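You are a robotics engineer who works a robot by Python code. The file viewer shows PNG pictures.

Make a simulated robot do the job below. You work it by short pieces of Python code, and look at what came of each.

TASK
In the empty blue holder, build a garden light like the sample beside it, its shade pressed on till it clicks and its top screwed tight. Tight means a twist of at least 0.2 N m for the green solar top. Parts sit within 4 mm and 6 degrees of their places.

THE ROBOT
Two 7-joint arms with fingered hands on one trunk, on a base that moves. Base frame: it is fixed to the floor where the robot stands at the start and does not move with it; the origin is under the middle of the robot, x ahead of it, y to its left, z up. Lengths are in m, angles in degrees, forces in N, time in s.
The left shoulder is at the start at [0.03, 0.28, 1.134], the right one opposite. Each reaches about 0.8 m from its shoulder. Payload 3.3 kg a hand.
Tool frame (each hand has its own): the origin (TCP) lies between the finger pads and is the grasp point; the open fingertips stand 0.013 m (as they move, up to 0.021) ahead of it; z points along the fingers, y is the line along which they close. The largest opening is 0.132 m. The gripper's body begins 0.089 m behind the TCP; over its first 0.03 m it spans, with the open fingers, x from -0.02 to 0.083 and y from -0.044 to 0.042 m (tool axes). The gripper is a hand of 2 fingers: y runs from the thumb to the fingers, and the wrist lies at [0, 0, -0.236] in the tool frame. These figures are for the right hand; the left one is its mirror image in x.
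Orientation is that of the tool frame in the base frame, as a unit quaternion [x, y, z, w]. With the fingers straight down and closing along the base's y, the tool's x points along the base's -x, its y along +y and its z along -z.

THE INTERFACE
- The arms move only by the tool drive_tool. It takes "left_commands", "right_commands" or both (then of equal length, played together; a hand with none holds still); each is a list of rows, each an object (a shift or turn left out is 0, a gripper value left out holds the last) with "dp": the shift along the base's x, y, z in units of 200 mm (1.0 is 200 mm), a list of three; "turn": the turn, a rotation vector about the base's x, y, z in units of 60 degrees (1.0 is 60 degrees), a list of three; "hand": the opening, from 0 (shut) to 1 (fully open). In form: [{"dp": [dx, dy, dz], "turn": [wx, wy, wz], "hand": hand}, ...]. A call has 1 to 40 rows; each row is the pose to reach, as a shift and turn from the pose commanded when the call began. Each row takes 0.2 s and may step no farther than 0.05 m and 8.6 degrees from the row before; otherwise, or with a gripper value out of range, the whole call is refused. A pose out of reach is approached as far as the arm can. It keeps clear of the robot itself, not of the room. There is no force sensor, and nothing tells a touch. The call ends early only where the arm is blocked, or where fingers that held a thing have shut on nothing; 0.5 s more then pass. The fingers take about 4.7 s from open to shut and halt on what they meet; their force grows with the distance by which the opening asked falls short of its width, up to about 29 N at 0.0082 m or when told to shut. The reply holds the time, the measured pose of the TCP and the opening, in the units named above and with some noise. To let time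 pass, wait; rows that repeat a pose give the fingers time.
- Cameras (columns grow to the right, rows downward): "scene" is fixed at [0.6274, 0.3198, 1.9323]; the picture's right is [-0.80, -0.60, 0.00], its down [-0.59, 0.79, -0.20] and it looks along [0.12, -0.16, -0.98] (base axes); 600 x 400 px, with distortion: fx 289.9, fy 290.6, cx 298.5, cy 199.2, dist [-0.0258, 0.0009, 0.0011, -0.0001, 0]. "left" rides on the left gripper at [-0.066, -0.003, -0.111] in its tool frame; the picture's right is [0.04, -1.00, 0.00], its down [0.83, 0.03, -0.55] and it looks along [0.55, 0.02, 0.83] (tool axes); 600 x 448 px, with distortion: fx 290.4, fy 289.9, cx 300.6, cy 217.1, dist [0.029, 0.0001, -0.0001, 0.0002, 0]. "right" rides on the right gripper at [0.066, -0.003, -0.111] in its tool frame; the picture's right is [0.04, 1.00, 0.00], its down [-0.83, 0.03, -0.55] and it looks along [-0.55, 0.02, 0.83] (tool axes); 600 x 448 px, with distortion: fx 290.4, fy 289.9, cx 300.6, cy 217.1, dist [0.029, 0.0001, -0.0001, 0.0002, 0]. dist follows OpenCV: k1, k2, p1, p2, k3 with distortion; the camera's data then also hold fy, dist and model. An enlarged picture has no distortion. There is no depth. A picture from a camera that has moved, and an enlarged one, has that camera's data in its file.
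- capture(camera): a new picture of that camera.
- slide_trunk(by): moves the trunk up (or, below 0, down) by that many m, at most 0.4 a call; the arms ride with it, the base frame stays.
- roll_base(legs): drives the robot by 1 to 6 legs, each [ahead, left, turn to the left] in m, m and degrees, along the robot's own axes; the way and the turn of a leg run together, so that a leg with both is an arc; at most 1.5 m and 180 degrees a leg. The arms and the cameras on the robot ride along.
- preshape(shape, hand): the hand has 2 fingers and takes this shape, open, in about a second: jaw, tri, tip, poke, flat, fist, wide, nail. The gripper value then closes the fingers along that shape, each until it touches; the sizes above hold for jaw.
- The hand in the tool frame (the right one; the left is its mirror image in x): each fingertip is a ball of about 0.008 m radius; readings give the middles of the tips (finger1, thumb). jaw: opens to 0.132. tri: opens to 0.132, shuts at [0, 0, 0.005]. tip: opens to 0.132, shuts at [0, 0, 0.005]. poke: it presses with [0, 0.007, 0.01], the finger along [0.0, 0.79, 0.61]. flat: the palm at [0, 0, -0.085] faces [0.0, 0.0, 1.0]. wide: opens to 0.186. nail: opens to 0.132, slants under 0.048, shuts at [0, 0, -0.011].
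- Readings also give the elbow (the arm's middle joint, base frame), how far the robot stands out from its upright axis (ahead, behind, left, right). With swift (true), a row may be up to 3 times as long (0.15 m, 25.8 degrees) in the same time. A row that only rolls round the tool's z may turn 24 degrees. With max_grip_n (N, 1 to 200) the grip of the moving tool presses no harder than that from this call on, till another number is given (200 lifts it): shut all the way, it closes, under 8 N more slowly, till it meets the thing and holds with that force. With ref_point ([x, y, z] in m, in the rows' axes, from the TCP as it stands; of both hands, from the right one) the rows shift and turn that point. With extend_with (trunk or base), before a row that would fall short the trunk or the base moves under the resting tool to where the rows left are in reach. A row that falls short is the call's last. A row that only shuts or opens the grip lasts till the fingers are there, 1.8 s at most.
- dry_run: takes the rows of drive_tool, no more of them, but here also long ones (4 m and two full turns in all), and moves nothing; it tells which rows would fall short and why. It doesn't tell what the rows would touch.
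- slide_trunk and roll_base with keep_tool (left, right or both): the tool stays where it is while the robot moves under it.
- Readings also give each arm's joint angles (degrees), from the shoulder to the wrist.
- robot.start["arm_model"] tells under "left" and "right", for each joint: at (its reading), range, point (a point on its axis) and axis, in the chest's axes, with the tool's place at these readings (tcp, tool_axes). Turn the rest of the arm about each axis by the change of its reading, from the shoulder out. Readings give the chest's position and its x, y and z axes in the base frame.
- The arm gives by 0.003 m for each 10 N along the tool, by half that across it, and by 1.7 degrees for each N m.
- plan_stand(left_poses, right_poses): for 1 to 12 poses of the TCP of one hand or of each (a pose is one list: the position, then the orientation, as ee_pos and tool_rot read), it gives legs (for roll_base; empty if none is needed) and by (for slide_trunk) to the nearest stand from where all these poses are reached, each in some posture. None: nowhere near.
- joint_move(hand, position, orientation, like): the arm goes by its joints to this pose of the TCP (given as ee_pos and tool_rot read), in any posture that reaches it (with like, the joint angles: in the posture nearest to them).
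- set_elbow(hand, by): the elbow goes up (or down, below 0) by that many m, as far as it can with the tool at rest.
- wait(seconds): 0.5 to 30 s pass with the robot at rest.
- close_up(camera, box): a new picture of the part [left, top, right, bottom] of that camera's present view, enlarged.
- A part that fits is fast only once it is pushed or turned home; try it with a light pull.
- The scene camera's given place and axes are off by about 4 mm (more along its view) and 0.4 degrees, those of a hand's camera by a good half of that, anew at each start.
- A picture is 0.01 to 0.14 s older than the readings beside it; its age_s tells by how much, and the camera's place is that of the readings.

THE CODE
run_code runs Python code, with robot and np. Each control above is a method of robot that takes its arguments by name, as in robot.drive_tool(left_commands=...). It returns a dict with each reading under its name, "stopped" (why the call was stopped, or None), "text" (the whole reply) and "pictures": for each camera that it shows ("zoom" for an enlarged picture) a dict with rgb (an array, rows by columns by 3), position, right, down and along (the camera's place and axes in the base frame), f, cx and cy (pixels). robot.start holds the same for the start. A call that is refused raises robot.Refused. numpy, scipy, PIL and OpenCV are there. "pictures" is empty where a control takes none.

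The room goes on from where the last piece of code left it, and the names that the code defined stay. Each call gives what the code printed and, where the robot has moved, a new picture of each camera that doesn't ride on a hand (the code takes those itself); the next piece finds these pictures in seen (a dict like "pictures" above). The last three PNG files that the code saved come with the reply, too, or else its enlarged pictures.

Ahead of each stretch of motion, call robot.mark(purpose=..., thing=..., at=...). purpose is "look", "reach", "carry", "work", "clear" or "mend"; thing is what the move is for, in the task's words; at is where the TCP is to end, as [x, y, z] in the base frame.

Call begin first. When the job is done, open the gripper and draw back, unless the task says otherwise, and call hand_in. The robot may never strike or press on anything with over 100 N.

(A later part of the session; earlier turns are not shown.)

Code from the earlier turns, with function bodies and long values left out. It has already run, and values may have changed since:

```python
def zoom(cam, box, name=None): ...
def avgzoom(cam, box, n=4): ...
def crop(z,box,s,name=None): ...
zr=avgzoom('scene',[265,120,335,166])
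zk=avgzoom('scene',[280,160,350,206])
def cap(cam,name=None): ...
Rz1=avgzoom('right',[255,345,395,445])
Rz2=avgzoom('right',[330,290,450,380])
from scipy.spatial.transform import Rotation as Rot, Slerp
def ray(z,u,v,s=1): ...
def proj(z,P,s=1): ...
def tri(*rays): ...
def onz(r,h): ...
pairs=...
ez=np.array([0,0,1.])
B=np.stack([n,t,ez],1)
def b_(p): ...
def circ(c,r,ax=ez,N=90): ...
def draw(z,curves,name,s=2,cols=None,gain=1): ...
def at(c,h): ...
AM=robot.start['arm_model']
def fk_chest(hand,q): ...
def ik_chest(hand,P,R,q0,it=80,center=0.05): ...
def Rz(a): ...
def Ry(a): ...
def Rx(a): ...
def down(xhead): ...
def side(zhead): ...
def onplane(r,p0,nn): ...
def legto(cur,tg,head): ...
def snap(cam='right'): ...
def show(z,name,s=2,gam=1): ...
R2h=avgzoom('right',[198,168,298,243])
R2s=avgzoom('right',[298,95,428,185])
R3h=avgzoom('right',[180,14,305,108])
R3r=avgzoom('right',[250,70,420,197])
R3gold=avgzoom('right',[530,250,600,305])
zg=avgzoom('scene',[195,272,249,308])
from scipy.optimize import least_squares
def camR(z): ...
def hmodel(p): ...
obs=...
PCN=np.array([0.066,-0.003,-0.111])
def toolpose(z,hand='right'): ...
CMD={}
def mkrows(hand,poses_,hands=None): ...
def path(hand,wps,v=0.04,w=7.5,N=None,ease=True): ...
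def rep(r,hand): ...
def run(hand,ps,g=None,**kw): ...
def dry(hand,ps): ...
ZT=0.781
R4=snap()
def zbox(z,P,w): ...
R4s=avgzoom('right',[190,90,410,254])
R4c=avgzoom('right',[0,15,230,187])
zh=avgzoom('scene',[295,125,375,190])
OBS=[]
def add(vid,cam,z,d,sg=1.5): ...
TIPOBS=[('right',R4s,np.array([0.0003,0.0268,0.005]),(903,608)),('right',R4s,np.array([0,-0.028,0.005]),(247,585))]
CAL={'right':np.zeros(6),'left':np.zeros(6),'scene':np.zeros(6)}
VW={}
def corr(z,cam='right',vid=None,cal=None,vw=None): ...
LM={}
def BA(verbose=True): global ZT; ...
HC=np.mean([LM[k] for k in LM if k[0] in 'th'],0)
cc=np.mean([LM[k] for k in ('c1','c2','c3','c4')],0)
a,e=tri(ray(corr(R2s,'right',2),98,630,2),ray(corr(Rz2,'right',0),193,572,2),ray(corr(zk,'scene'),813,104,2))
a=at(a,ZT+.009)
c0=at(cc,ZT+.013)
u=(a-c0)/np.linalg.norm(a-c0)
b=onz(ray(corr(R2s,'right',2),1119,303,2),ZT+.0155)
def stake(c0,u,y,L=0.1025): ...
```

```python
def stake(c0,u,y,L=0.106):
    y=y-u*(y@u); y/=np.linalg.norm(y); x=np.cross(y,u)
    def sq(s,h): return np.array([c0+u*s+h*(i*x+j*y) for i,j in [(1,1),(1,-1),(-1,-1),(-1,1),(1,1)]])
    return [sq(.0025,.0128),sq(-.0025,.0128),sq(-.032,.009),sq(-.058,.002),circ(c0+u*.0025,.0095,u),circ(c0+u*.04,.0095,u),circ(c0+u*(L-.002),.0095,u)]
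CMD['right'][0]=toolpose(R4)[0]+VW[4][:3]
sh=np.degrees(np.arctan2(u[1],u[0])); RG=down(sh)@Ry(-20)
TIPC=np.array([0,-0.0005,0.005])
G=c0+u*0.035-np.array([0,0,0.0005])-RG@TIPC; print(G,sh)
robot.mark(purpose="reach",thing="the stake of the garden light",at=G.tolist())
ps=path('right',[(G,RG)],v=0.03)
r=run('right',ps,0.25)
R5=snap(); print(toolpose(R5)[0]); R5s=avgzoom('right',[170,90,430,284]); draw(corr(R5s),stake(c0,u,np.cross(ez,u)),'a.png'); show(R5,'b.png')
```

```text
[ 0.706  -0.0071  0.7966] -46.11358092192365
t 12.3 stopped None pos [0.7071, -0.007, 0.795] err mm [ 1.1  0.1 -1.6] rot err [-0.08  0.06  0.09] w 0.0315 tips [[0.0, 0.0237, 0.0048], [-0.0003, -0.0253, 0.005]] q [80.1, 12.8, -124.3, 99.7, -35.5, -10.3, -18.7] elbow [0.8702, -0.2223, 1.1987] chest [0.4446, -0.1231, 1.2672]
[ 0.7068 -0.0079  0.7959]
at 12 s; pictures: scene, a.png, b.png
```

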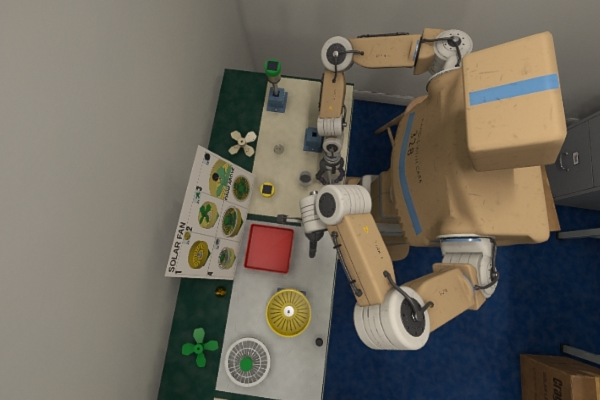

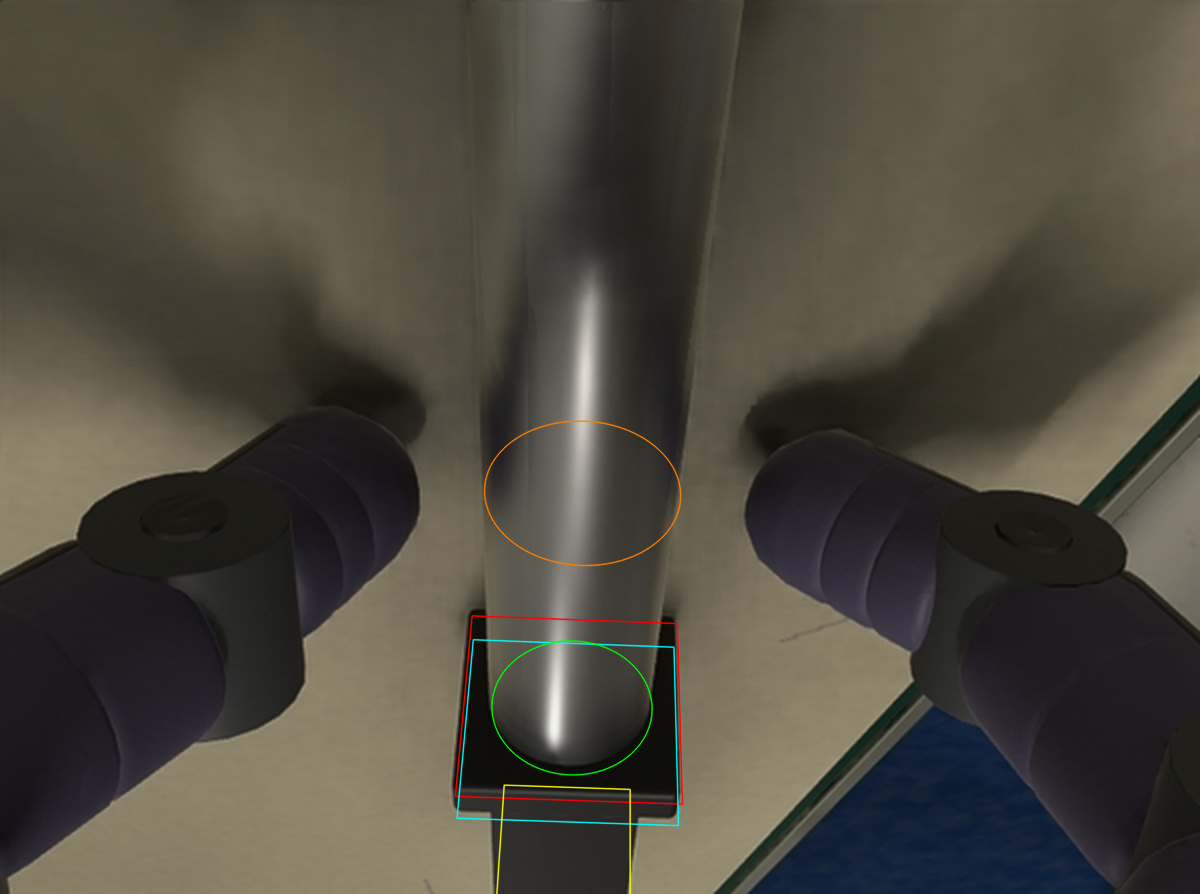

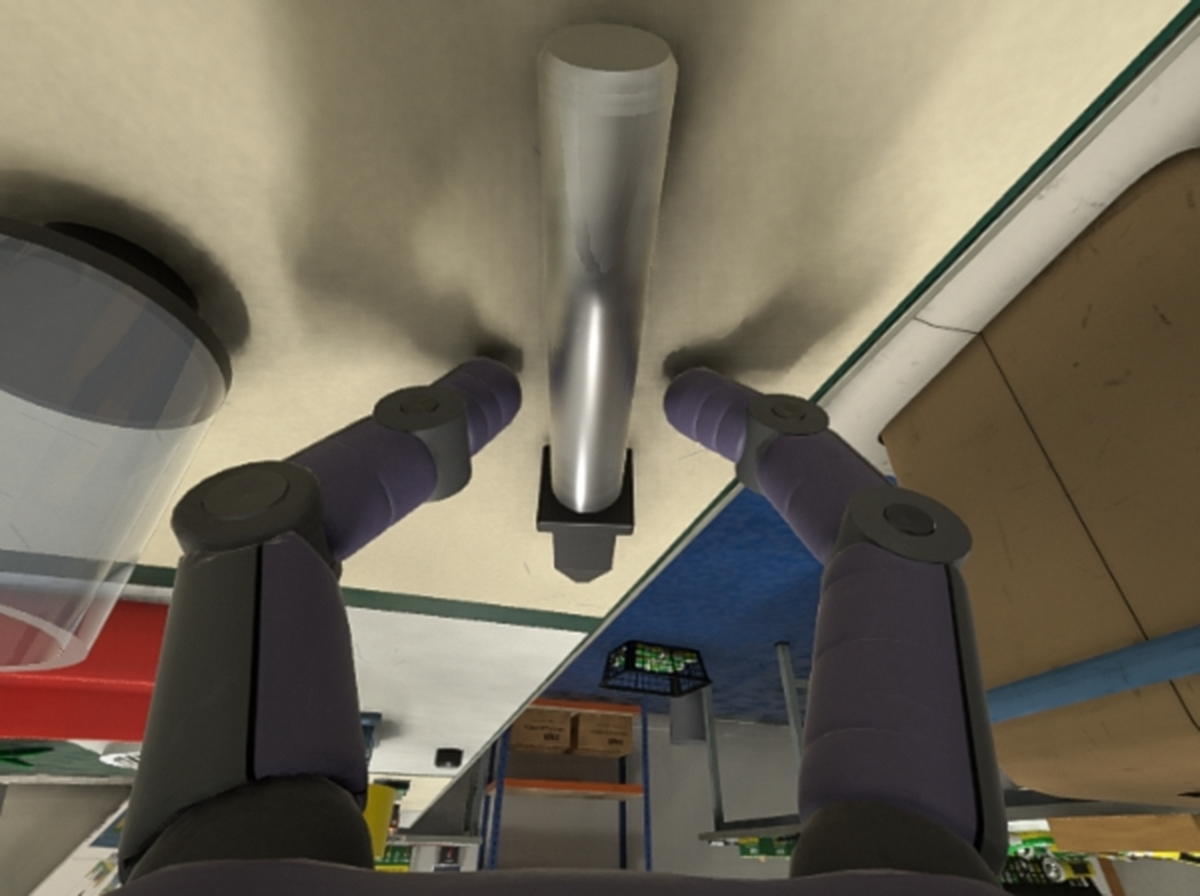

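```python
add(5,'right',R5s,{'c1':(681,797),'c3':(453,789),'c2':(678,819),'c4':(455,811),'sA2':(780,641)},3)
r=run('right',[tuple(CMD['right'])],0.0,max_grip_n=22)
R6=snap(); R6s=avgzoom('right',[170,90,430,284]); draw(corr(R6s),stake(c0,u,np.cross(ez,u)),'a.png')
HYAW=np.mean([np.degrees(np.arctan2(*(LM[b]-LM[a])[1::-1]))+o for a,b,o in [('tFL','tBL',0),('tFR','tBR',0),('tFL','tFR',90),('tBL','tBR',90)]]); print(HYAW)
Pg=np.array([0.7066,-0.0073,0.7958])
ut=RG.T@u; ct=RG.T@(c0-Pg); print(ut,ct)
def Rins(ut,head):
    y=np.array([0,1.,0]); y=y-ut*(y@ut); y/=np.linalg.norm(y); M=np.stack([ut,y,np.cross(ut,y)],1)
    return side(head)@M.T
RI=Rins(ut,HYAW); print(RI[:,2])
PI=at(HC,HC[2]+0.058+0.018)-RI@ct; print(PI)
sl=Slerp([0,1],Rot.from_matrix([RG,RI]))
ps=path('right',[(G+[0,0,0.05],RG),(G+[0.03,-0.005,0.14],sl(0.25).as_matrix()),(G*0.3+PI*0.7+[0,0,0.065],sl(0.7).as_matrix()),(PI,RI)])
dry('right',ps+[(PI-[0,0,0.04],RI),(PI-[0,0,0.078],RI)])
for P,R in ps: print(b_(P),'tip',b_(P+R@(ct-0.058*ut)),'cam',b_(P+R@PCN),'wrist',b_(P+R@[0,0,-.236]))
```

```text
t 13.7 stopped None pos [0.7071, -0.007, 0.795] err mm [ 1.1  0.1 -1.6] rot err [0.02 0.02 0.07] w 0.0147 tips [[0.0008, 0.0159, 0.0049], [0.0002, -0.0135, 0.0034]] q [80.1, 12.8, -124.3, 99.8, -35.5, -10.4, -18.7] elbow [0.8702, -0.2223, 1.1987] chest [0.4446, -0.123, 1.2672]
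29.106762595717306
[ 0.952 -0.    -0.306] [-0.0343 -0.0002  0.0147]
[ 0.8318  0.4631 -0.306 ]
[ 0.8629 -0.1163  0.9556]
20 rows: right hand would fall short: row 10, 11, 12, 13, 14, 15, 16, 17, 18, 19, 20 (row 10: the arm would meet the robot's body; short by 0.009 m and 4.0 degrees; another posture of the arm reaches the last pose; with extend_with the robot looks for a place from which the rows are in reach)
right fingertips at the last pose, as now bent (base frame): [[0.875, -0.128, 0.875], [0.86, -0.102, 0.876]]
[ 0.6147 -0.3474  0.8182] tip [ 0.5903 -0.2554  0.8183] cam [ 0.6434 -0.4432  0.8999] wrist [ 0.6355 -0.4254  1.0399]
[ 0.6149 -0.3476  0.8551] tip [ 0.5889 -0.256   0.8529] cam [ 0.6433 -0.4413  0.9393] wrist [ 0.6317 -0.421   1.0788]
[ 0.6188 -0.3505  0.8846] tip [ 0.5875 -0.2612  0.8738] cam [ 0.6453 -0.4365  0.9773] wrist [ 0.62   -0.4081  1.1135]
[ 0.626  -0.3559  0.9104] tip [ 0.5903 -0.2699  0.8908] cam [ 0.6493 -0.4338  1.0108] wrist [ 0.6102 -0.3986  1.142 ]
[ 0.6342 -0.3625  0.9296] tip [ 0.5951 -0.2805  0.901 ] cam [ 0.6532 -0.432   1.0368] wrist [ 0.6003 -0.3912  1.1614]
[ 0.6413 -0.3694  0.9404] tip [ 0.6    -0.2922  0.9029] cam [ 0.6549 -0.4305  1.0534] wrist [ 0.5886 -0.3854  1.1699]
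[ 0.6473 -0.38    0.9487] tip [ 0.6049 -0.3084  0.9026] cam [ 0.6545 -0.4327  1.0665] wrist [ 0.5753 -0.3848  1.1734]
[ 0.6526 -0.3942  0.9561] tip [ 0.61   -0.3287  0.9016] cam [ 0.6523 -0.4386  1.0774] wrist [ 0.5611 -0.3895  1.1736]
[ 0.6573 -0.4106  0.9623] tip [ 0.6159 -0.3518  0.9   ] cam [ 0.6489 -0.4471  1.086 ] wrist [ 0.5466 -0.3981  1.1704]
[ 0.6618 -0.428   0.9673] tip [ 0.6226 -0.3763  0.8977] cam [ 0.6446 -0.4569  1.092 ] wrist [ 0.5323 -0.4097  1.1637]
[ 0.6663 -0.4451  0.9708] tip [ 0.6304 -0.4007  0.8946] cam [ 0.6398 -0.467   1.0953] wrist [ 0.5188 -0.423   1.1537]
[ 0.6711 -0.4605  0.9726] tip [ 0.6395 -0.4236  0.8908] cam [ 0.635  -0.4761  1.0956] wrist [ 0.5067 -0.4368  1.1403]
[ 0.6765 -0.4733  0.9727] tip [ 0.6501 -0.444   0.886 ] cam [ 0.6305 -0.4835  1.093 ] wrist [ 0.4965 -0.4501  1.1236]
[ 0.6819 -0.4852  0.9711] tip [ 0.6616 -0.4633  0.8806] cam [ 0.626  -0.4907  1.0874] wrist [ 0.488  -0.4646  1.1041]
[ 0.6873 -0.4965  0.9678] tip [ 0.6739 -0.4819  0.8747] cam [ 0.6217 -0.4983  1.079 ] wrist [ 0.4814 -0.4806  1.082 ]
[ 0.6928 -0.5073  0.963 ] tip [ 0.687  -0.4996  0.8683] cam [ 0.6177 -0.5064  1.0681] wrist [ 0.4769 -0.4981  1.0578]
[ 0.6973 -0.5154  0.958 ] tip [ 0.6978 -0.513   0.8629] cam [ 0.6149 -0.5131  1.0575] wrist [ 0.4749 -0.5129  1.0371]
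[ 0.6992 -0.5189  0.9556] tip [ 0.7027 -0.5186  0.8604] cam [ 0.6138 -0.5162  1.0524] wrist [ 0.4746 -0.5197  1.0278]
at 14 s; pictures: scene, a.png
```

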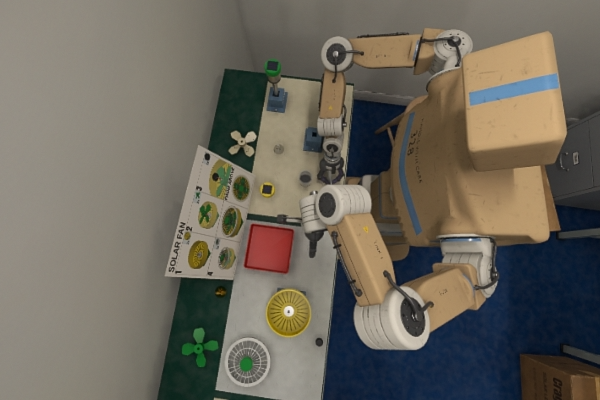

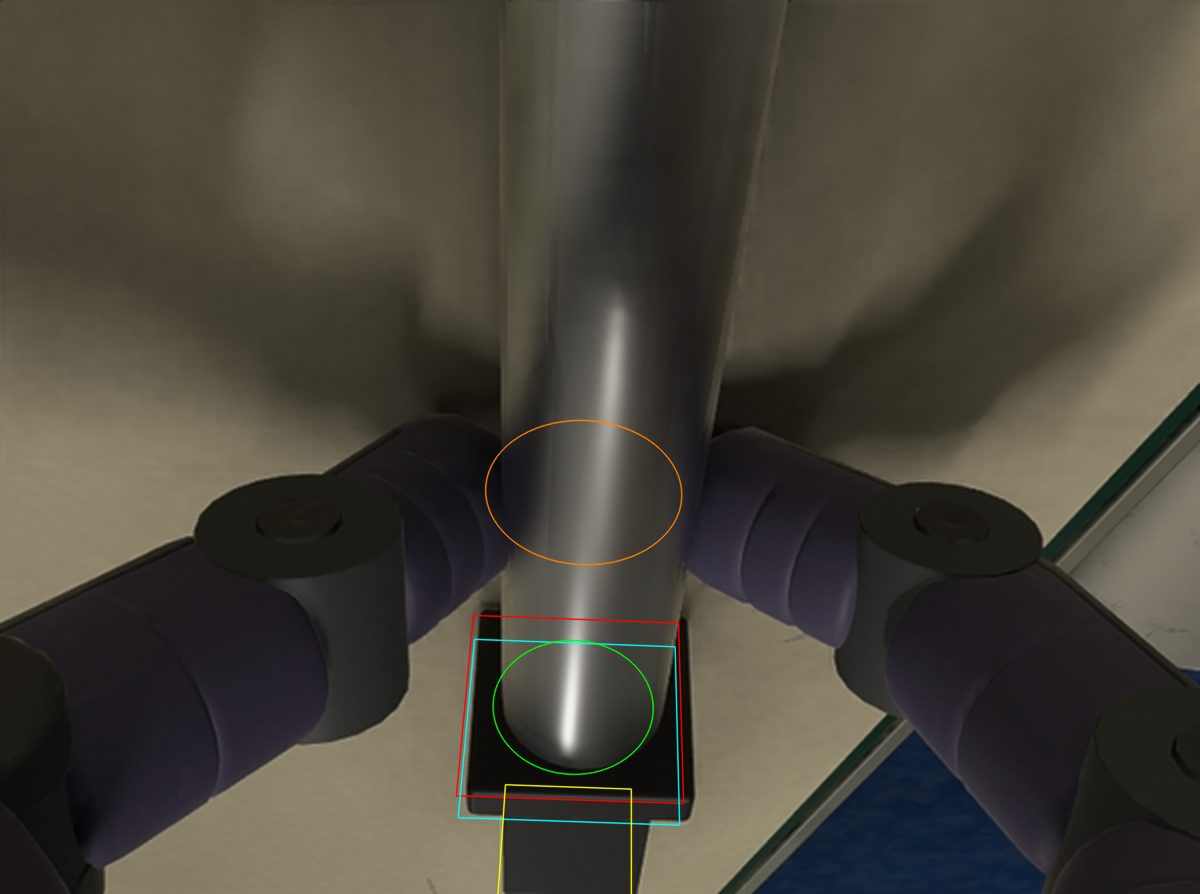

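```python
def mixR(Ra,Rb,f): return Slerp([0,1],Rot.from_matrix([Ra,Rb]))(f).as_matrix()
def bb(*p): return B@np.array(p,float)
ps1=path('right',[(G+[0,0,0.05],RG),(bb(0.68,-0.43,0.93),mixR(RG,RI,0.25)),(bb(0.73,-0.53,0.965),mixR(RG,RI,0.65)),(PI,RI)])
dry('right',ps1+[(PI-[0,0,0.04],RI),(PI-[0,0,0.078],RI)])
RT=Rins(ut,HYAW+90); PT=at(HC,HC[2]+0.058+0.018)-RT@ct
print(Rot.from_matrix(RT@RG.T).as_rotvec(degrees=True))
ps2=path('right',[(G+[0,0,0.05],RG),(bb(0.66,-0.42,0.92),mixR(RG,RT,0.15)),(bb(0.70,-0.51,0.96),mixR(RG,RT,0.55)),(PT,RT)],w=8.3)
dry('right',ps2+[(PT-[0,0,0.04],RT),(PT-[0,0,0.078],RT)])
for P,R in ps2[::2]: print(b_(P),'tip',b_(P+R@(ct-0.058*ut)),'cam',b_(P+R@PCN),'wrist',b_(P+R@[0,0,-.236]))
```

```text
20 rows: right hand would fall short: row 13, 14, 15, 16, 17, 18, 19, 20 (row 13: joint 3, 5 at its end (1 is at the shoulder); short by 0.002 m and 5.0 degrees; another posture of the arm reaches the last pose; with extend_with the robot looks for a place from which the rows are in reach)
right fingertips at the last pose, as now bent (base frame): [[0.875, -0.128, 0.875], [0.86, -0.102, 0.876]]
[ 73.0351 -98.7136 117.2245]
26 rows: right hand would fall short: row 18, 19, 20, 21, 22, 23, 24, 25, 26 (row 18: joint 3, 7 at its end (1 is at the shoulder); short by 0.002 m and 9.0 degrees; another posture of the arm reaches the last pose; with extend_with the robot looks for a place from which the rows are in reach)
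right fingertips at the last pose, as now bent (base frame): [[0.88, -0.105, 0.875], [0.854, -0.121, 0.876]]
[ 0.6147 -0.3474  0.8178] tip [ 0.5903 -0.2554  0.8179] cam [ 0.6434 -0.4432  0.8995] wrist [ 0.6355 -0.4254  1.0395]
[ 0.6274 -0.367   0.8822] tip [ 0.5924 -0.2785  0.8802] cam [ 0.6572 -0.4607  0.966 ] wrist [ 0.6303 -0.4472  1.1042]
[ 0.6593 -0.4188  0.9193] tip [ 0.6099 -0.3378  0.9114] cam [ 0.6897 -0.5091  1.0064] wrist [ 0.636  -0.5064  1.1372]
[ 0.674  -0.4485  0.9352] tip [ 0.6123 -0.378   0.9182] cam [ 0.7037 -0.5354  1.026 ] wrist [ 0.626  -0.5487  1.1434]
[ 0.686  -0.4749  0.9476] tip [ 0.6164 -0.4165  0.9191] cam [ 0.7136 -0.5587  1.0418] wrist [ 0.6186 -0.5917  1.1412]
[ 0.6947 -0.4956  0.9559] tip [ 0.6221 -0.45    0.9145] cam [ 0.719  -0.577   1.0532] wrist [ 0.6146 -0.6316  1.1314]
[ 0.6994 -0.5082  0.9598] tip [ 0.6289 -0.4752  0.9051] cam [ 0.7196 -0.5879  1.0594] wrist [ 0.6145 -0.6647  1.1147]
[ 0.7008 -0.5131  0.96  ] tip [ 0.6372 -0.4914  0.8925] cam [ 0.7161 -0.5921  1.061 ] wrist [ 0.6191 -0.6895  1.0937]
[ 0.7017 -0.5168  0.9598] tip [ 0.6496 -0.5044  0.8811] cam [ 0.712  -0.596   1.0613] wrist [ 0.6311 -0.7113  1.0732]
[ 0.7024 -0.5196  0.9592] tip [ 0.6651 -0.5136  0.8718] cam [ 0.7078 -0.6     1.0601] wrist [ 0.6498 -0.7289  1.0548]
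[ 0.7028 -0.5214  0.9579] tip [ 0.6829 -0.5185  0.8649] cam [ 0.7038 -0.6039  1.0573] wrist [ 0.674  -0.7409  1.0396]
[ 0.7029 -0.5221  0.956 ] tip [ 0.6995 -0.519   0.8609] cam [ 0.7008 -0.607   1.0533] wrist [ 0.6987 -0.7464  1.0294]
at 14 s; pictures: scene
```

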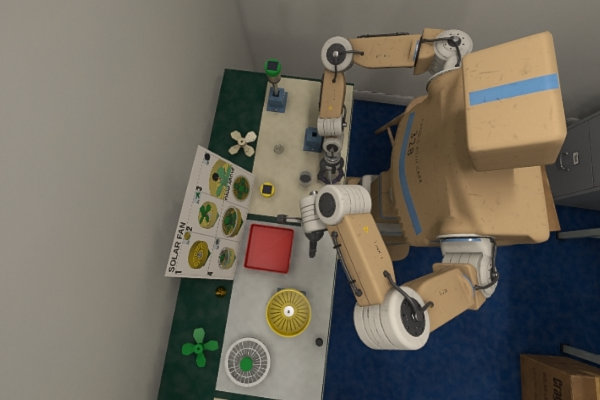

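```python
def chest(r): return np.array(r['chest position']),np.array(r['chest axes']).T
cp,CR=chest(r)
rng=np.random.default_rng(0)
def manifold(hand,P,R,cp=cp,CR=CR,N=60,show=True):
    rg=np.array(AM[hand]['range']); S=[]
    for i in range(N):
        q,err,m,el=ik_chest(hand,CR.T@(P-cp),CR.T@R,rng.uniform(rg[:,0],rg[:,1])*0.7,it=40,center=0.0)
        if err<0.001: S.append((np.round(b_(cp+CR@el),2),np.round(q),round(m)))
    S.sort(key=lambda s:s[0][2]); last=None
    for s in S:
        if show and (last is None or np.abs(s[1]-last).max()>8): print(*s); last=s[1]
    return S
for nm,(P,R) in {'now':(G,RG),'lift':(G+[0,0,.06],RG),'PI':(PI,RI),'PIlow':(PI-[0,0,.075],RI),'PT':(PT,RT),'PTlow':(PT-[0,0,.075],RT)}.items():
    print(nm); manifold('right',P,R)
```

```text
now
[ 0.38 -0.51  0.99] [  -1.  -17.  -18.  100.   17. -101.  172.] 0
[ 0.45 -0.54  0.99] [  13.   -7.  -43.   90.   84. -110.  133.] 0
[ 0.38 -0.51  0.99] [  -1.  -17.  -18.  100.   17. -101.  172.] 0
[ 0.42 -0.53  0.99] [   8.  -10.  -36.   94.   66. -105.  143.] 10
[ 0.38 -0.51  0.99] [  -1.  -17.  -18.  100.   17. -101.  172.] 0
[ 0.45 -0.54  0.99] [  13.   -7.  -43.   90.   84. -110.  133.] 0
[ 0.38 -0.51  0.99] [  -1.  -17.  -18.  100.   17. -101.  172.] 0
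[ 0.37 -0.49  1.  ] [  -3.  -22.   -6.  100.  -14. -101. -170.] 1
[ 0.56 -0.63  1.05] [ 38.  14. -57.  90. -84. -37. -47.] 0
[ 0.58 -0.64  1.07] [ 44.  17. -68.  92. -77. -31. -43.] 7
[ 0.6  -0.65  1.09] [ 52.  19. -79.  94. -69. -26. -39.] 15
[ 0.62 -0.65  1.11] [ 57.  19. -88.  95. -64. -22. -35.] 20
[ 0.63 -0.64  1.13] [ 63.  19. -97.  96. -57. -18. -31.] 27
[ 0.64 -0.64  1.16] [  69.   18. -107.   97.  -50.  -15.  -27.] 34
[ 0.66 -0.56  1.25] [  91.    1. -145.  100.  -15.   -6.   -7.] 2
lift
[ 0.61 -0.64  1.11] [ 54.  18. -70. 103. -84. -25. -27.] 0
[ 0.63 -0.65  1.14] [ 63.  20. -83. 105. -73. -19. -23.] 11
[ 0.64 -0.65  1.16] [ 69.  20. -93. 106. -66. -16. -21.] 18
[ 0.67 -0.61  1.26] [  92.   12. -126.  109.  -36.   -7.   -9.] 21
[ 0.66 -0.58  1.3 ] [ 100.    5. -139.  110.  -21.   -4.   -3.] 8
[ 0.66 -0.55  1.31] [ 104.   -1. -147.  110.  -12.   -4.    1.] 0
PI
[ 0.34 -0.7   0.99] [-11.  24. -63. 133.  77. -23.  73.] 7
[ 0.26 -0.65  1.  ] [-28.  11. -38. 133.  49. -21.  72.] 11
[ 0.36 -0.71  1.  ] [ -6.  26. -70. 133.  84. -23.  74.] 0
[ 0.28 -0.66  1.  ] [-24.  15. -44. 133.  56. -21.  72.] 11
[ 0.36 -0.71  1.  ] [ -5.  26. -70. 133.  84. -23.  74.] 0
[ 0.26 -0.65  1.  ] [-27.  12. -40. 133.  51. -21.  72.] 11
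[ 0.31 -0.68  1.  ] [-18.  20. -53. 133.  66. -22.  73.] 11
[ 0.36 -0.71  1.  ] [ -5.  26. -70. 133.  84. -23.  74.] 0
[ 0.31 -0.69  1.  ] [-18.  20. -53. 133.  67. -22.  73.] 11
[ 0.24 -0.63  1.01] [-31.   6. -33. 134.  42. -21.  71.] 10
[ 0.21 -0.5   1.05] [-41. -23.  -6. 134.   1. -20.  68.] 0
PIlow
[ 0.39 -0.72  1.  ] [ -0.  29. -79. 112.  83. -22.  98.] 1
[ 0.31 -0.69  1.  ] [-18.  22. -53. 114.  61. -14.  92.] 23
[ 0.28 -0.67  1.  ] [-24.  16. -41. 115.  49. -12.  89.] 29
[ 0.36 -0.71  1.  ] [ -6.  28. -71. 113.  76. -19.  96.] 8
[ 0.33 -0.7   1.  ] [-14.  24. -58. 114.  66. -16.  94.] 18
[ 0.29 -0.68  1.  ] [-22.  18. -45. 115.  53. -12.  90.] 29
[ 0.24 -0.63  1.01] [-31.   5. -27. 116.  33.  -9.  84.] 28
[ 0.22 -0.58  1.02] [-36.  -6. -14. 117.  17.  -7.  79.] 17
[ 0.22 -0.54  1.03] [-37. -15.  -5. 117.   5.  -6.  75.] 8
[ 0.22 -0.5   1.04] [-38. -23.   3. 117.  -6.  -6.  72.] 0
PT
[ 0.5  -0.8   1.09] [ 24.  47. -16.  76. -84.  31.  97.] 0
[ 0.5  -0.81  1.11] [ 26.  53. -28.  81. -71.  38. 103.] 13
[ 0.5  -0.82  1.13] [ 29.  57. -37.  83. -63.  42. 108.] 21
[ 0.5  -0.84  1.17] [ 43.  65. -67.  88. -35.  49. 122.] 49
[ 0.55 -0.83  1.23] [  86.   60. -143.   90.   26.   50.  154.] 4
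PTlow
[ 0.53 -0.77  1.09] [ 32.  41. -33.  51. -84.  36.  76.] 0
[ 0.53 -0.78  1.09] [ 33.  45. -42.  57. -75.  42.  83.] 9
[ 0.53 -0.77  1.09] [ 32.  41. -33.  51. -84.  36.  76.] 0
[ 0.52 -0.8   1.11] [ 35.  50. -55.  65. -58.  49.  95.] 26
[ 0.54 -0.81  1.15] [  53.   57. -101.   75.   -4.   56.  131.] 41
[ 0.54 -0.81  1.16] [  57.   57. -110.   75.    6.   56.  138.] 34
at 14 s; pictures: none, as the robot has not moved
```

```python
qa=ik_chest('right',CR.T@(G+[0,0,.07]-cp),CR.T@RG,[88,16,-118,109,-42,-8,-10],center=0)[0]
qb=ik_chest('right',CR.T@(PT-cp),CR.T@RT,[55,65,-88,89,-17,50,130],center=0)[0]; print(qa,qb)
def fkR(hand,q):
    U,_,V=np.linalg.svd(CR@fk_chest(hand,q)[1]); return U@V
wps=[(G+[0,0,0.06],RG)]
for f,P in [(0.12,bb(0.628,-0.375,0.915)),(0.3,bb(0.655,-0.43,0.955)),(0.5,bb(0.68,-0.48,0.97)),(0.75,bb(0.698,-0.51,0.97))]:
    wps.append((P,fkR('right',qa+(qb-qa)*f)))
wps.append((PT,RT))
ps=path('right',wps,w=8.3)
dry('right',ps+[(PT-[0,0,0.04],RT),(PT-[0,0,0.078],RT)])
for P,R in ps[::2]: print(b_(P),'tip',b_(P+R@(ct-0.058*ut)),'top',b_(P+R@(ct+0.106*ut)),'cam',b_(P+R@PCN),'wrist',b_(P+R@[0,0,-.236]))
```

```text
[  89.109    15.463  -118.2261  109.7319  -43.2222   -7.5943  -10.3707] [ 55.8959  67.0249 -88.9961  90.0085 -19.3694  50.8014 130.2432]
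29 rows: right hand would fall short: row 25, 26, 27, 28, 29 (row 25: joint 3, 7 at its end (1 is at the shoulder); short by 0.002 m and 60.0 degrees; another posture of the arm reaches the last pose; with extend_with the robot looks for a place from which the rows are in reach)
right fingertips at the last pose, as now bent (base frame): [[0.88, -0.105, 0.875], [0.854, -0.121, 0.876]]
[ 0.6147 -0.3474  0.8178] tip [ 0.5903 -0.2554  0.8179] top [ 0.6326 -0.4137  0.8117] cam [ 0.6434 -0.4432  0.8995] wrist [ 0.6355 -0.4254  1.0395]
[ 0.6166 -0.3513  0.8791] tip [ 0.6029 -0.2572  0.8821] top [ 0.6263 -0.4191  0.8709] cam [ 0.6405 -0.4513  0.9573] wrist [ 0.6456 -0.4353  1.0977]
[ 0.6263 -0.3715  0.9109] tip [ 0.635  -0.2769  0.917 ] top [ 0.6191 -0.4393  0.9005] cam [ 0.6385 -0.4778  0.9832] wrist [ 0.6685 -0.4699  1.1212]
[ 0.6366 -0.3927  0.9324] tip [ 0.6667 -0.3025  0.9369] top [ 0.6132 -0.4569  0.9235] cam [ 0.6372 -0.5017  1.0017] wrist [ 0.6906 -0.5054  1.1326]
[ 0.6484 -0.4166  0.9485] tip [ 0.6976 -0.3351  0.9475] top [ 0.6104 -0.474   0.944 ] cam [ 0.6371 -0.5255  1.017 ] wrist [ 0.7097 -0.5451  1.1367]
[ 0.6593 -0.4387  0.9585] tip [ 0.7235 -0.3692  0.9482] top [ 0.61   -0.4868  0.9613] cam [ 0.6377 -0.5451  1.0286] wrist [ 0.7247 -0.5831  1.1334]
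[ 0.6698 -0.4602  0.9662] tip [ 0.7434 -0.4044  0.9431] top [ 0.6133 -0.4977  0.9787] cam [ 0.6411 -0.5622  1.04  ] wrist [ 0.737  -0.6197  1.1265]
[ 0.679  -0.4781  0.9699] tip [ 0.7565 -0.4373  0.9327] top [ 0.6196 -0.5041  0.9934] cam [ 0.6451 -0.5746  1.0488] wrist [ 0.7422 -0.6525  1.1159]
[ 0.6866 -0.4911  0.97  ] tip [ 0.7609 -0.4635  0.9172] top [ 0.6296 -0.5069  1.0055] cam [ 0.6529 -0.5827  1.0546] wrist [ 0.746  -0.6787  1.1002]
[ 0.6933 -0.5018  0.97  ] tip [ 0.7586 -0.4857  0.9026] top [ 0.6432 -0.5086  1.0168] cam [ 0.6622 -0.589   1.0601] wrist [ 0.7442 -0.7014  1.0852]
[ 0.6979 -0.5098  0.97  ] tip [ 0.7495 -0.5031  0.8903] top [ 0.6582 -0.5094  1.0264] cam [ 0.6713 -0.5933  1.0649] wrist [ 0.7354 -0.7191  1.0724]
[ 0.7007 -0.5158  0.9672] tip [ 0.7336 -0.513   0.8779] top [ 0.6752 -0.5122  1.0312] cam [ 0.6833 -0.5989  1.0646] wrist [ 0.7268 -0.7331  1.0556]
[ 0.7026 -0.5204  0.9603] tip [ 0.7147 -0.5182  0.8659] top [ 0.693  -0.5162  1.0284] cam [ 0.6947 -0.6046  1.058 ] wrist [ 0.7135 -0.7432  1.0374]
[ 0.7029 -0.5221  0.9556] tip [ 0.7027 -0.5186  0.8604] top [ 0.7027 -0.5186  1.0244] cam [ 0.7003 -0.6076  1.0524] wrist [ 0.7038 -0.7468  1.0278]
at 14 s; pictures: scene
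```

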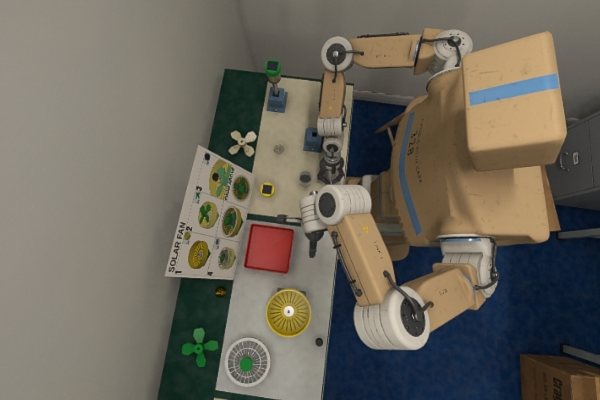

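```python
def mkrows(hand,poses_,hands=None):
    P0,R0_=CMD[hand]; rows=[]; prev=np.zeros(3)
    for i,(P,R) in enumerate(poses_):
        w=Rot.from_matrix(R@R0_.T).as_rotvec(degrees=True); a=np.linalg.norm(w)
        if a>1e-6: w=min([w+k*360*w/a for k in (-1,0,1)],key=lambda x:np.linalg.norm(x-prev))
        prev=w
        row={'dp':((np.array(P)-P0)/0.2).tolist(),'turn':(w/60).tolist()}
        if hands is not None and hands[i] is not None: row['hand']=float(hands[i])
        rows.append(row)
    return rows
print([round(np.linalg.norm(x['turn'])*60) for x in mkrows('right',ps)])
d=dry('right',ps+[(PT-[0,0,0.04],RT),(PT-[0,0,0.078],RT)]); print(d.keys())
```

```text
[0, 0, 8, 16, 24, 32, 40, 48, 56, 64, 72, 80, 88, 96, 103, 111, 119, 127, 135, 143, 151, 158, 166, 174, 181, 188, 190]
29 rows: every row is in reach
right fingertips at the last pose, as now bent (base frame): [[0.88, -0.105, 0.875], [0.854, -0.121, 0.876]]
dict_keys(['stopped', 'text', 'every row is in reach', 'right fingertips at the last pose, as now bent (base frame)', 'pictures'])
at 14 s; pictures: scene
```

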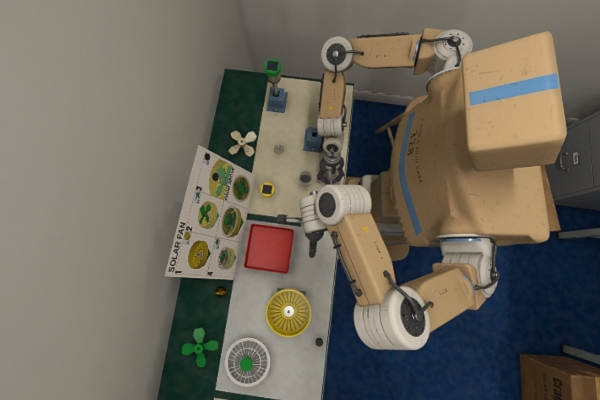

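```python
wps[-1]=(PT+[0,0,0.004],RT)
ps=path('right',wps,w=8.0)
rows=mkrows('right',ps); print(np.round(np.linalg.norm(np.diff([x['turn'] for x in rows],axis=0),axis=1)*60,1))
robot.mark(purpose="carry",thing="the stake, into the empty blue holder",at=(PT-[0,0,0.0735]).tolist())
r=run('right',ps)
R7=snap(); show(R7,'a.png'); print(toolpose(R7)[0])
R7s=avgzoom('right',[200,210,390,352]); show(R7s,'b.png')
z7=avgzoom('scene',[275,95,365,155]); show(z7,'c.png')
```

```text
[0.5 8.  8.  8.  8.  8.  8.  8.  8.  8.  8.  8.  8.  8.  8.  8.  8.  8.  8.  8.  8.2 8.3 8.3 8.4 6.7 3. ]
t 20.2 stopped None pos [0.8682, -0.1183, 0.958] err mm [ 0.5 -0.9 -1.6] rot err [ 0.42  0.19 -0.16] w 0.0151 tips [[-0.0001, 0.0154, 0.0052], [0.0002, -0.0135, 0.0034]] q [50.2, 67.5, -80.2, 90.9, -24.7, 49.9, 127.5] elbow [0.8498, -0.4977, 1.1832] chest [0.4444, -0.124, 1.269]
[ 0.8679 -0.1169  0.9588]
at 20 s; pictures: scene, a.png, b.png, c.png
```

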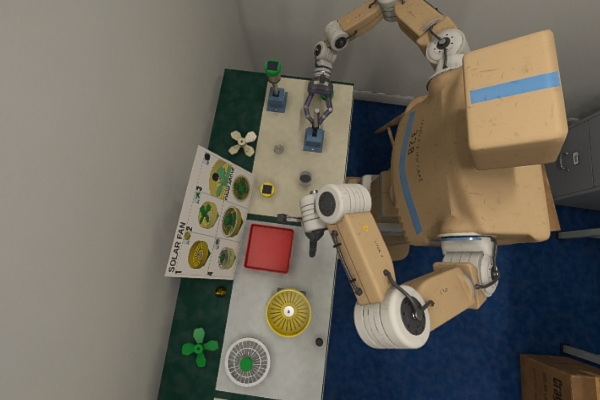

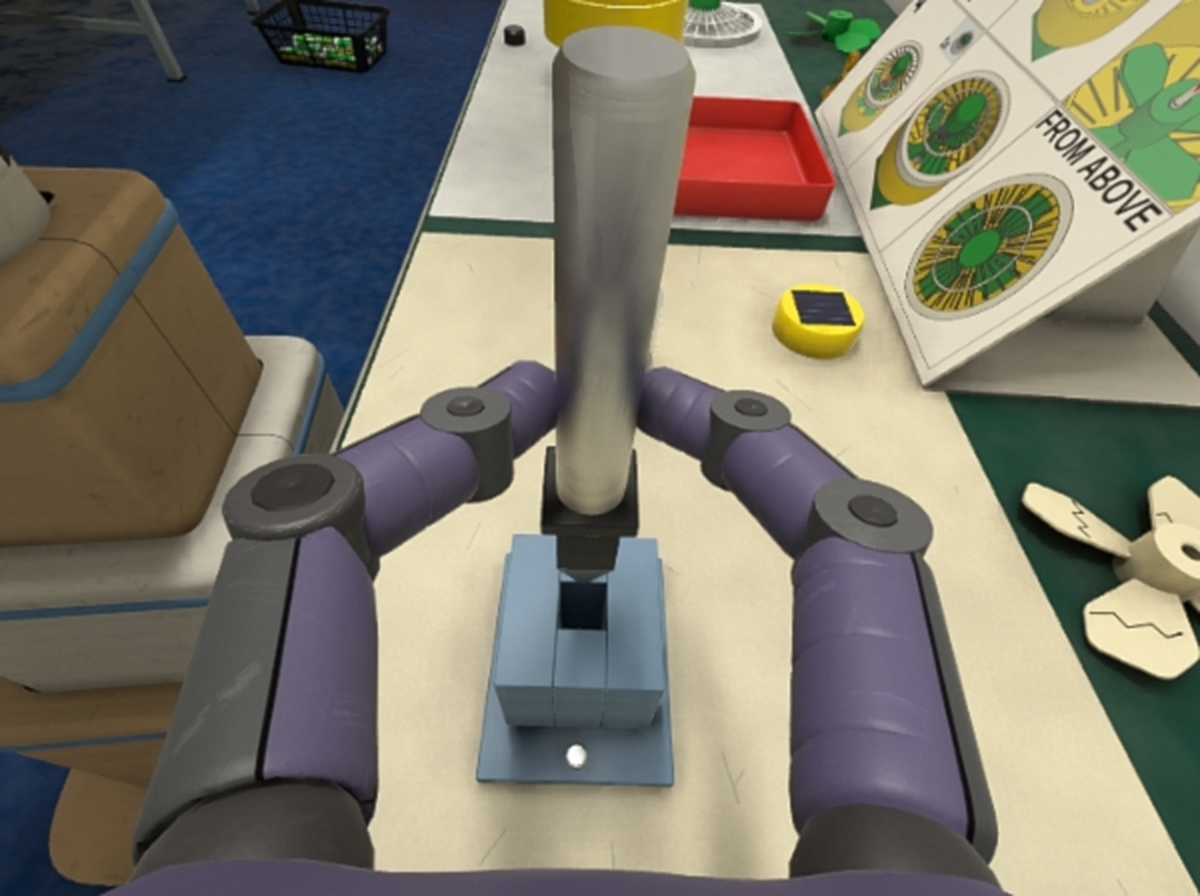

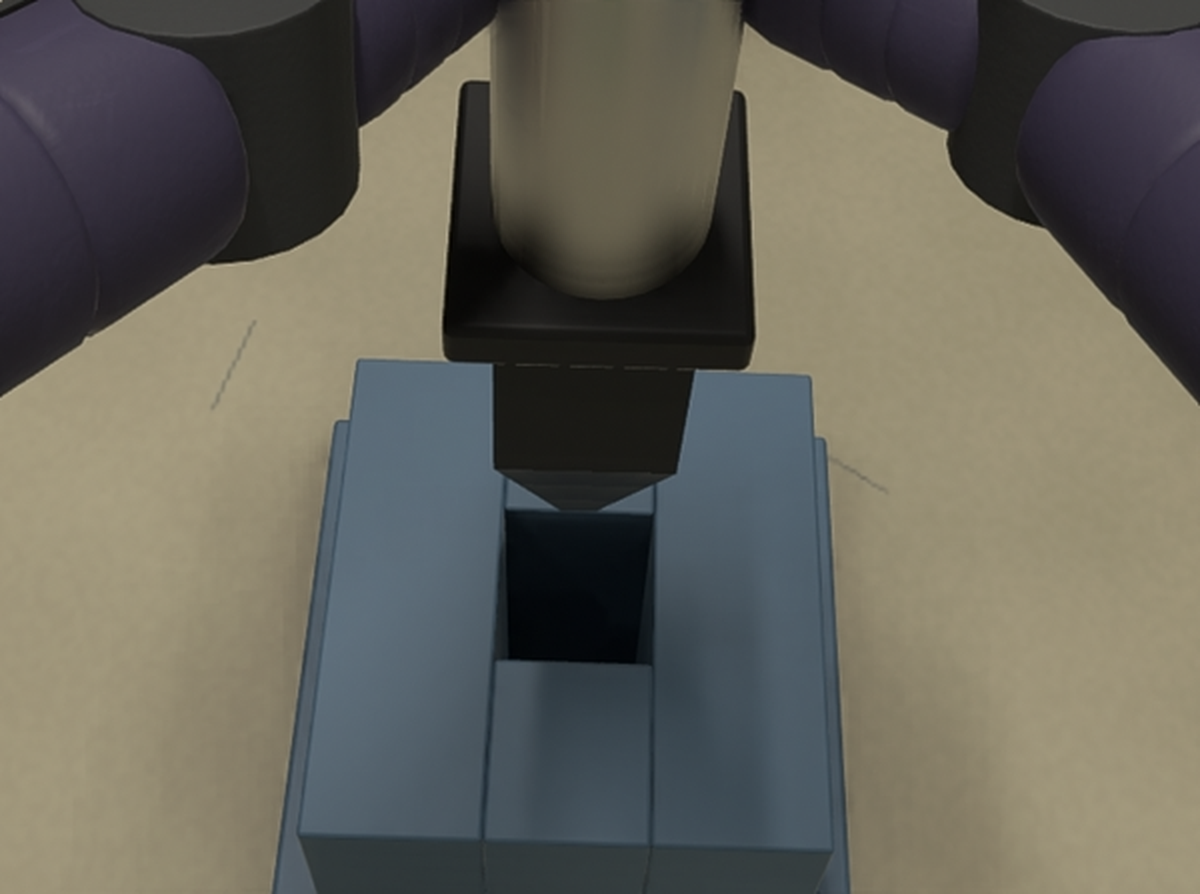

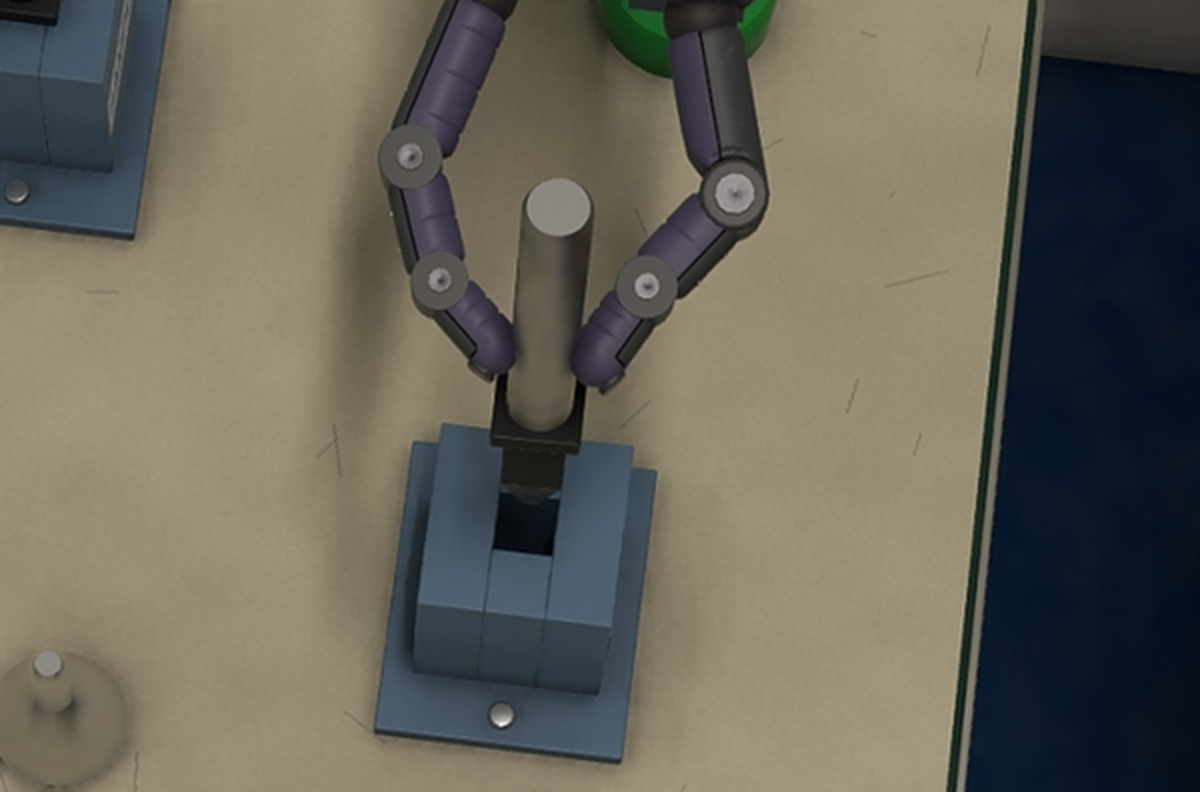

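```python
add(7,'right',R7s,{'tFL':(357,358),'tBL':(811,376),'tFR':(298,835),'tBR':(833,850),'hFL':(505,510),'hBL':(655,514),'hFR':(495,659),'hBR':(652,664),'sG2':(888,491)},2)
OBS[:]=[o for o in OBS if o[3]!='sF2']
BA()
HC=np.mean([LM[k] for k in LM if k[0] in 'th'],0); print(HC)
HYAW=np.mean([np.degrees(np.arctan2(*(LM[b]-LM[a])[1::-1]))+o for a,b,o in [('tFL','tBL',0),('tFR','tBR',0),('tFL','tFR',90),('tBL','tBR',90)]]); print(HYAW)
Ha=corr(R7s,'right',7); Hb=corr(R7,'right',7); Sc=corr(z7,'scene')
h=.0128
so=[(Ha,(-h,h,.0025),(461,80),2),(Ha,(h,h,.0025),(747,91),2),(Ha,(-h,-h,.0025),(442,332),3),(Ha,(h,-h,.0025),(756,340),3),(Ha,(-.009,-.009,-.032),(494,468),2),(Ha,(.009,-.009,-.032),(677,473),2),(Hb,(0,0,.106),(623,53),3),
 (Sc,(0,0,.106),(559,207),2),(Sc,(h,h,.0025),(491,436),2),(Sc,(-h,h,.0025),(580,445),2),(Sc,(.009,.009,-.032),(502,484),2),(Sc,(-.009,.009,-.032),(561,490),2)]
def f(x):
    R=Rz(HYAW)@Rot.from_rotvec(x[3:]).as_matrix(); c=HC+Rz(HYAW)@x[:3]
    return np.concatenate([(proj(z,c+R@np.array(p),2)[0]-uv)/s for z,p,uv,s in so])
s=least_squares(f,[0,0,.08,0,0,0]); print(s.x[:3]*1e3,np.degrees(s.x[3:]),s.fun.round(1))
Rs=Rz(HYAW)@Rot.from_rotvec(s.x[3:]).as_matrix(); cs=HC+Rz(HYAW)@s.x[:3]
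```

```text
cost 104.7332686113341 301 ZT 0.7808445118856621 +- 0.0008515020742124972
right [ 1.6 -0.9 -1.4] [ 0.1   0.18 -0.28] sd [0.4 0.6 1. ] [0.09 0.1  0.12]
left [ 0.  0. -0.] [-0.  0.  0.] sd [2.5 2.5 4. ] [0.3 0.3 0.3]
scene [ 1.5 -0.3  0.3] [0.29 0.09 0.13] sd [3.  2.9 2.6] [0.15 0.15 0.12]
0 [ 0.1  0.3 -0.3] [0.01 0.02 0.02]
2 [-1.   0.3 -0.2] [-0.    0.03  0.06]
3 [ 0.6 -0.5  0.6] [ 0.02 -0.03 -0.08]
4 [-0.1  0.5 -0.7] [-0.  0.  0.]
5 [ 0.4 -0.6  0.8] [0.   0.   0.01]
7 [-0.1 -0.  -0.2] [-0.01 -0.    0.03]
[(0, 'c2', array([-4.2,  2.3])), (5, 'c2', array([-4.3,  0.8])), (5, 'sA2', array([ 57.1, -70.5])), ('tip', 'right', array([-4.8,  1. ])), ('tip', 'right', array([5.2, 0.2]))]
[ 0.8659 -0.1146  0.8427]
29.003487209585632
[ 0.6448 -0.2719 80.1382] [1.7458 0.7525 0.6728] [ 0.5 -0.5 -0.9 -0.8  0.2  0.  -0.3  0.6 -0.  -0.   0.2  0.1  0.4  1.1  0.3  0.4 -0.2  0.1  0.   0.3 -0.7 -1.4  0.3 -1.1]
at 20 s; pictures: none, as the robot has not moved
```

```python
OBS[:]=[o for o in OBS if not (o[0]==5 and o[3]=='sA2')]
P7=toolpose(R7)[0]+VW[7][:3]
dR=Rz(HYAW)@Rs.T; Pc,Rc=CMD['right']
Rn=dR@Rc; off=Pc-P7
def Pfor(hh): return at(HC,HC[2]+hh)+dR@(P7-cs)+off
ps=[(Pfor(hh),Rn) for hh in (0.070,0.056,0.043,0.034,0.026,0.017,0.009,0.004,0.002)]
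robot.mark(purpose="carry",thing="the stake, into the empty blue holder",at=ps[-1][0].tolist())
r=run('right',ps)
R8=snap(); show(R8,'a.png'); print(toolpose(R8)[0])
R8s=avgzoom('right',[200,180,390,322]); show(R8s,'b.png')
z8=avgzoom('scene',[275,95,365,155]); show(z8,'c.png')
```

```text
t 22.2 stopped None pos [0.8659, -0.1176, 0.8818] err mm [-0.2 -0.9  0.3] rot err [0.39 0.08 0.19] w 0.0152 tips [[-0.0001, 0.0154, 0.0052], [0.0002, -0.0135, 0.0034]] q [45.0, 58.8, -83.6, 77.5, -22.5, 51.7, 119.2] elbow [0.8525, -0.4664, 1.1491] chest [0.4443, -0.1239, 1.2691]
[ 0.8666 -0.1171  0.8826]
at 22 s; pictures: scene, a.png, b.png, c.png
```

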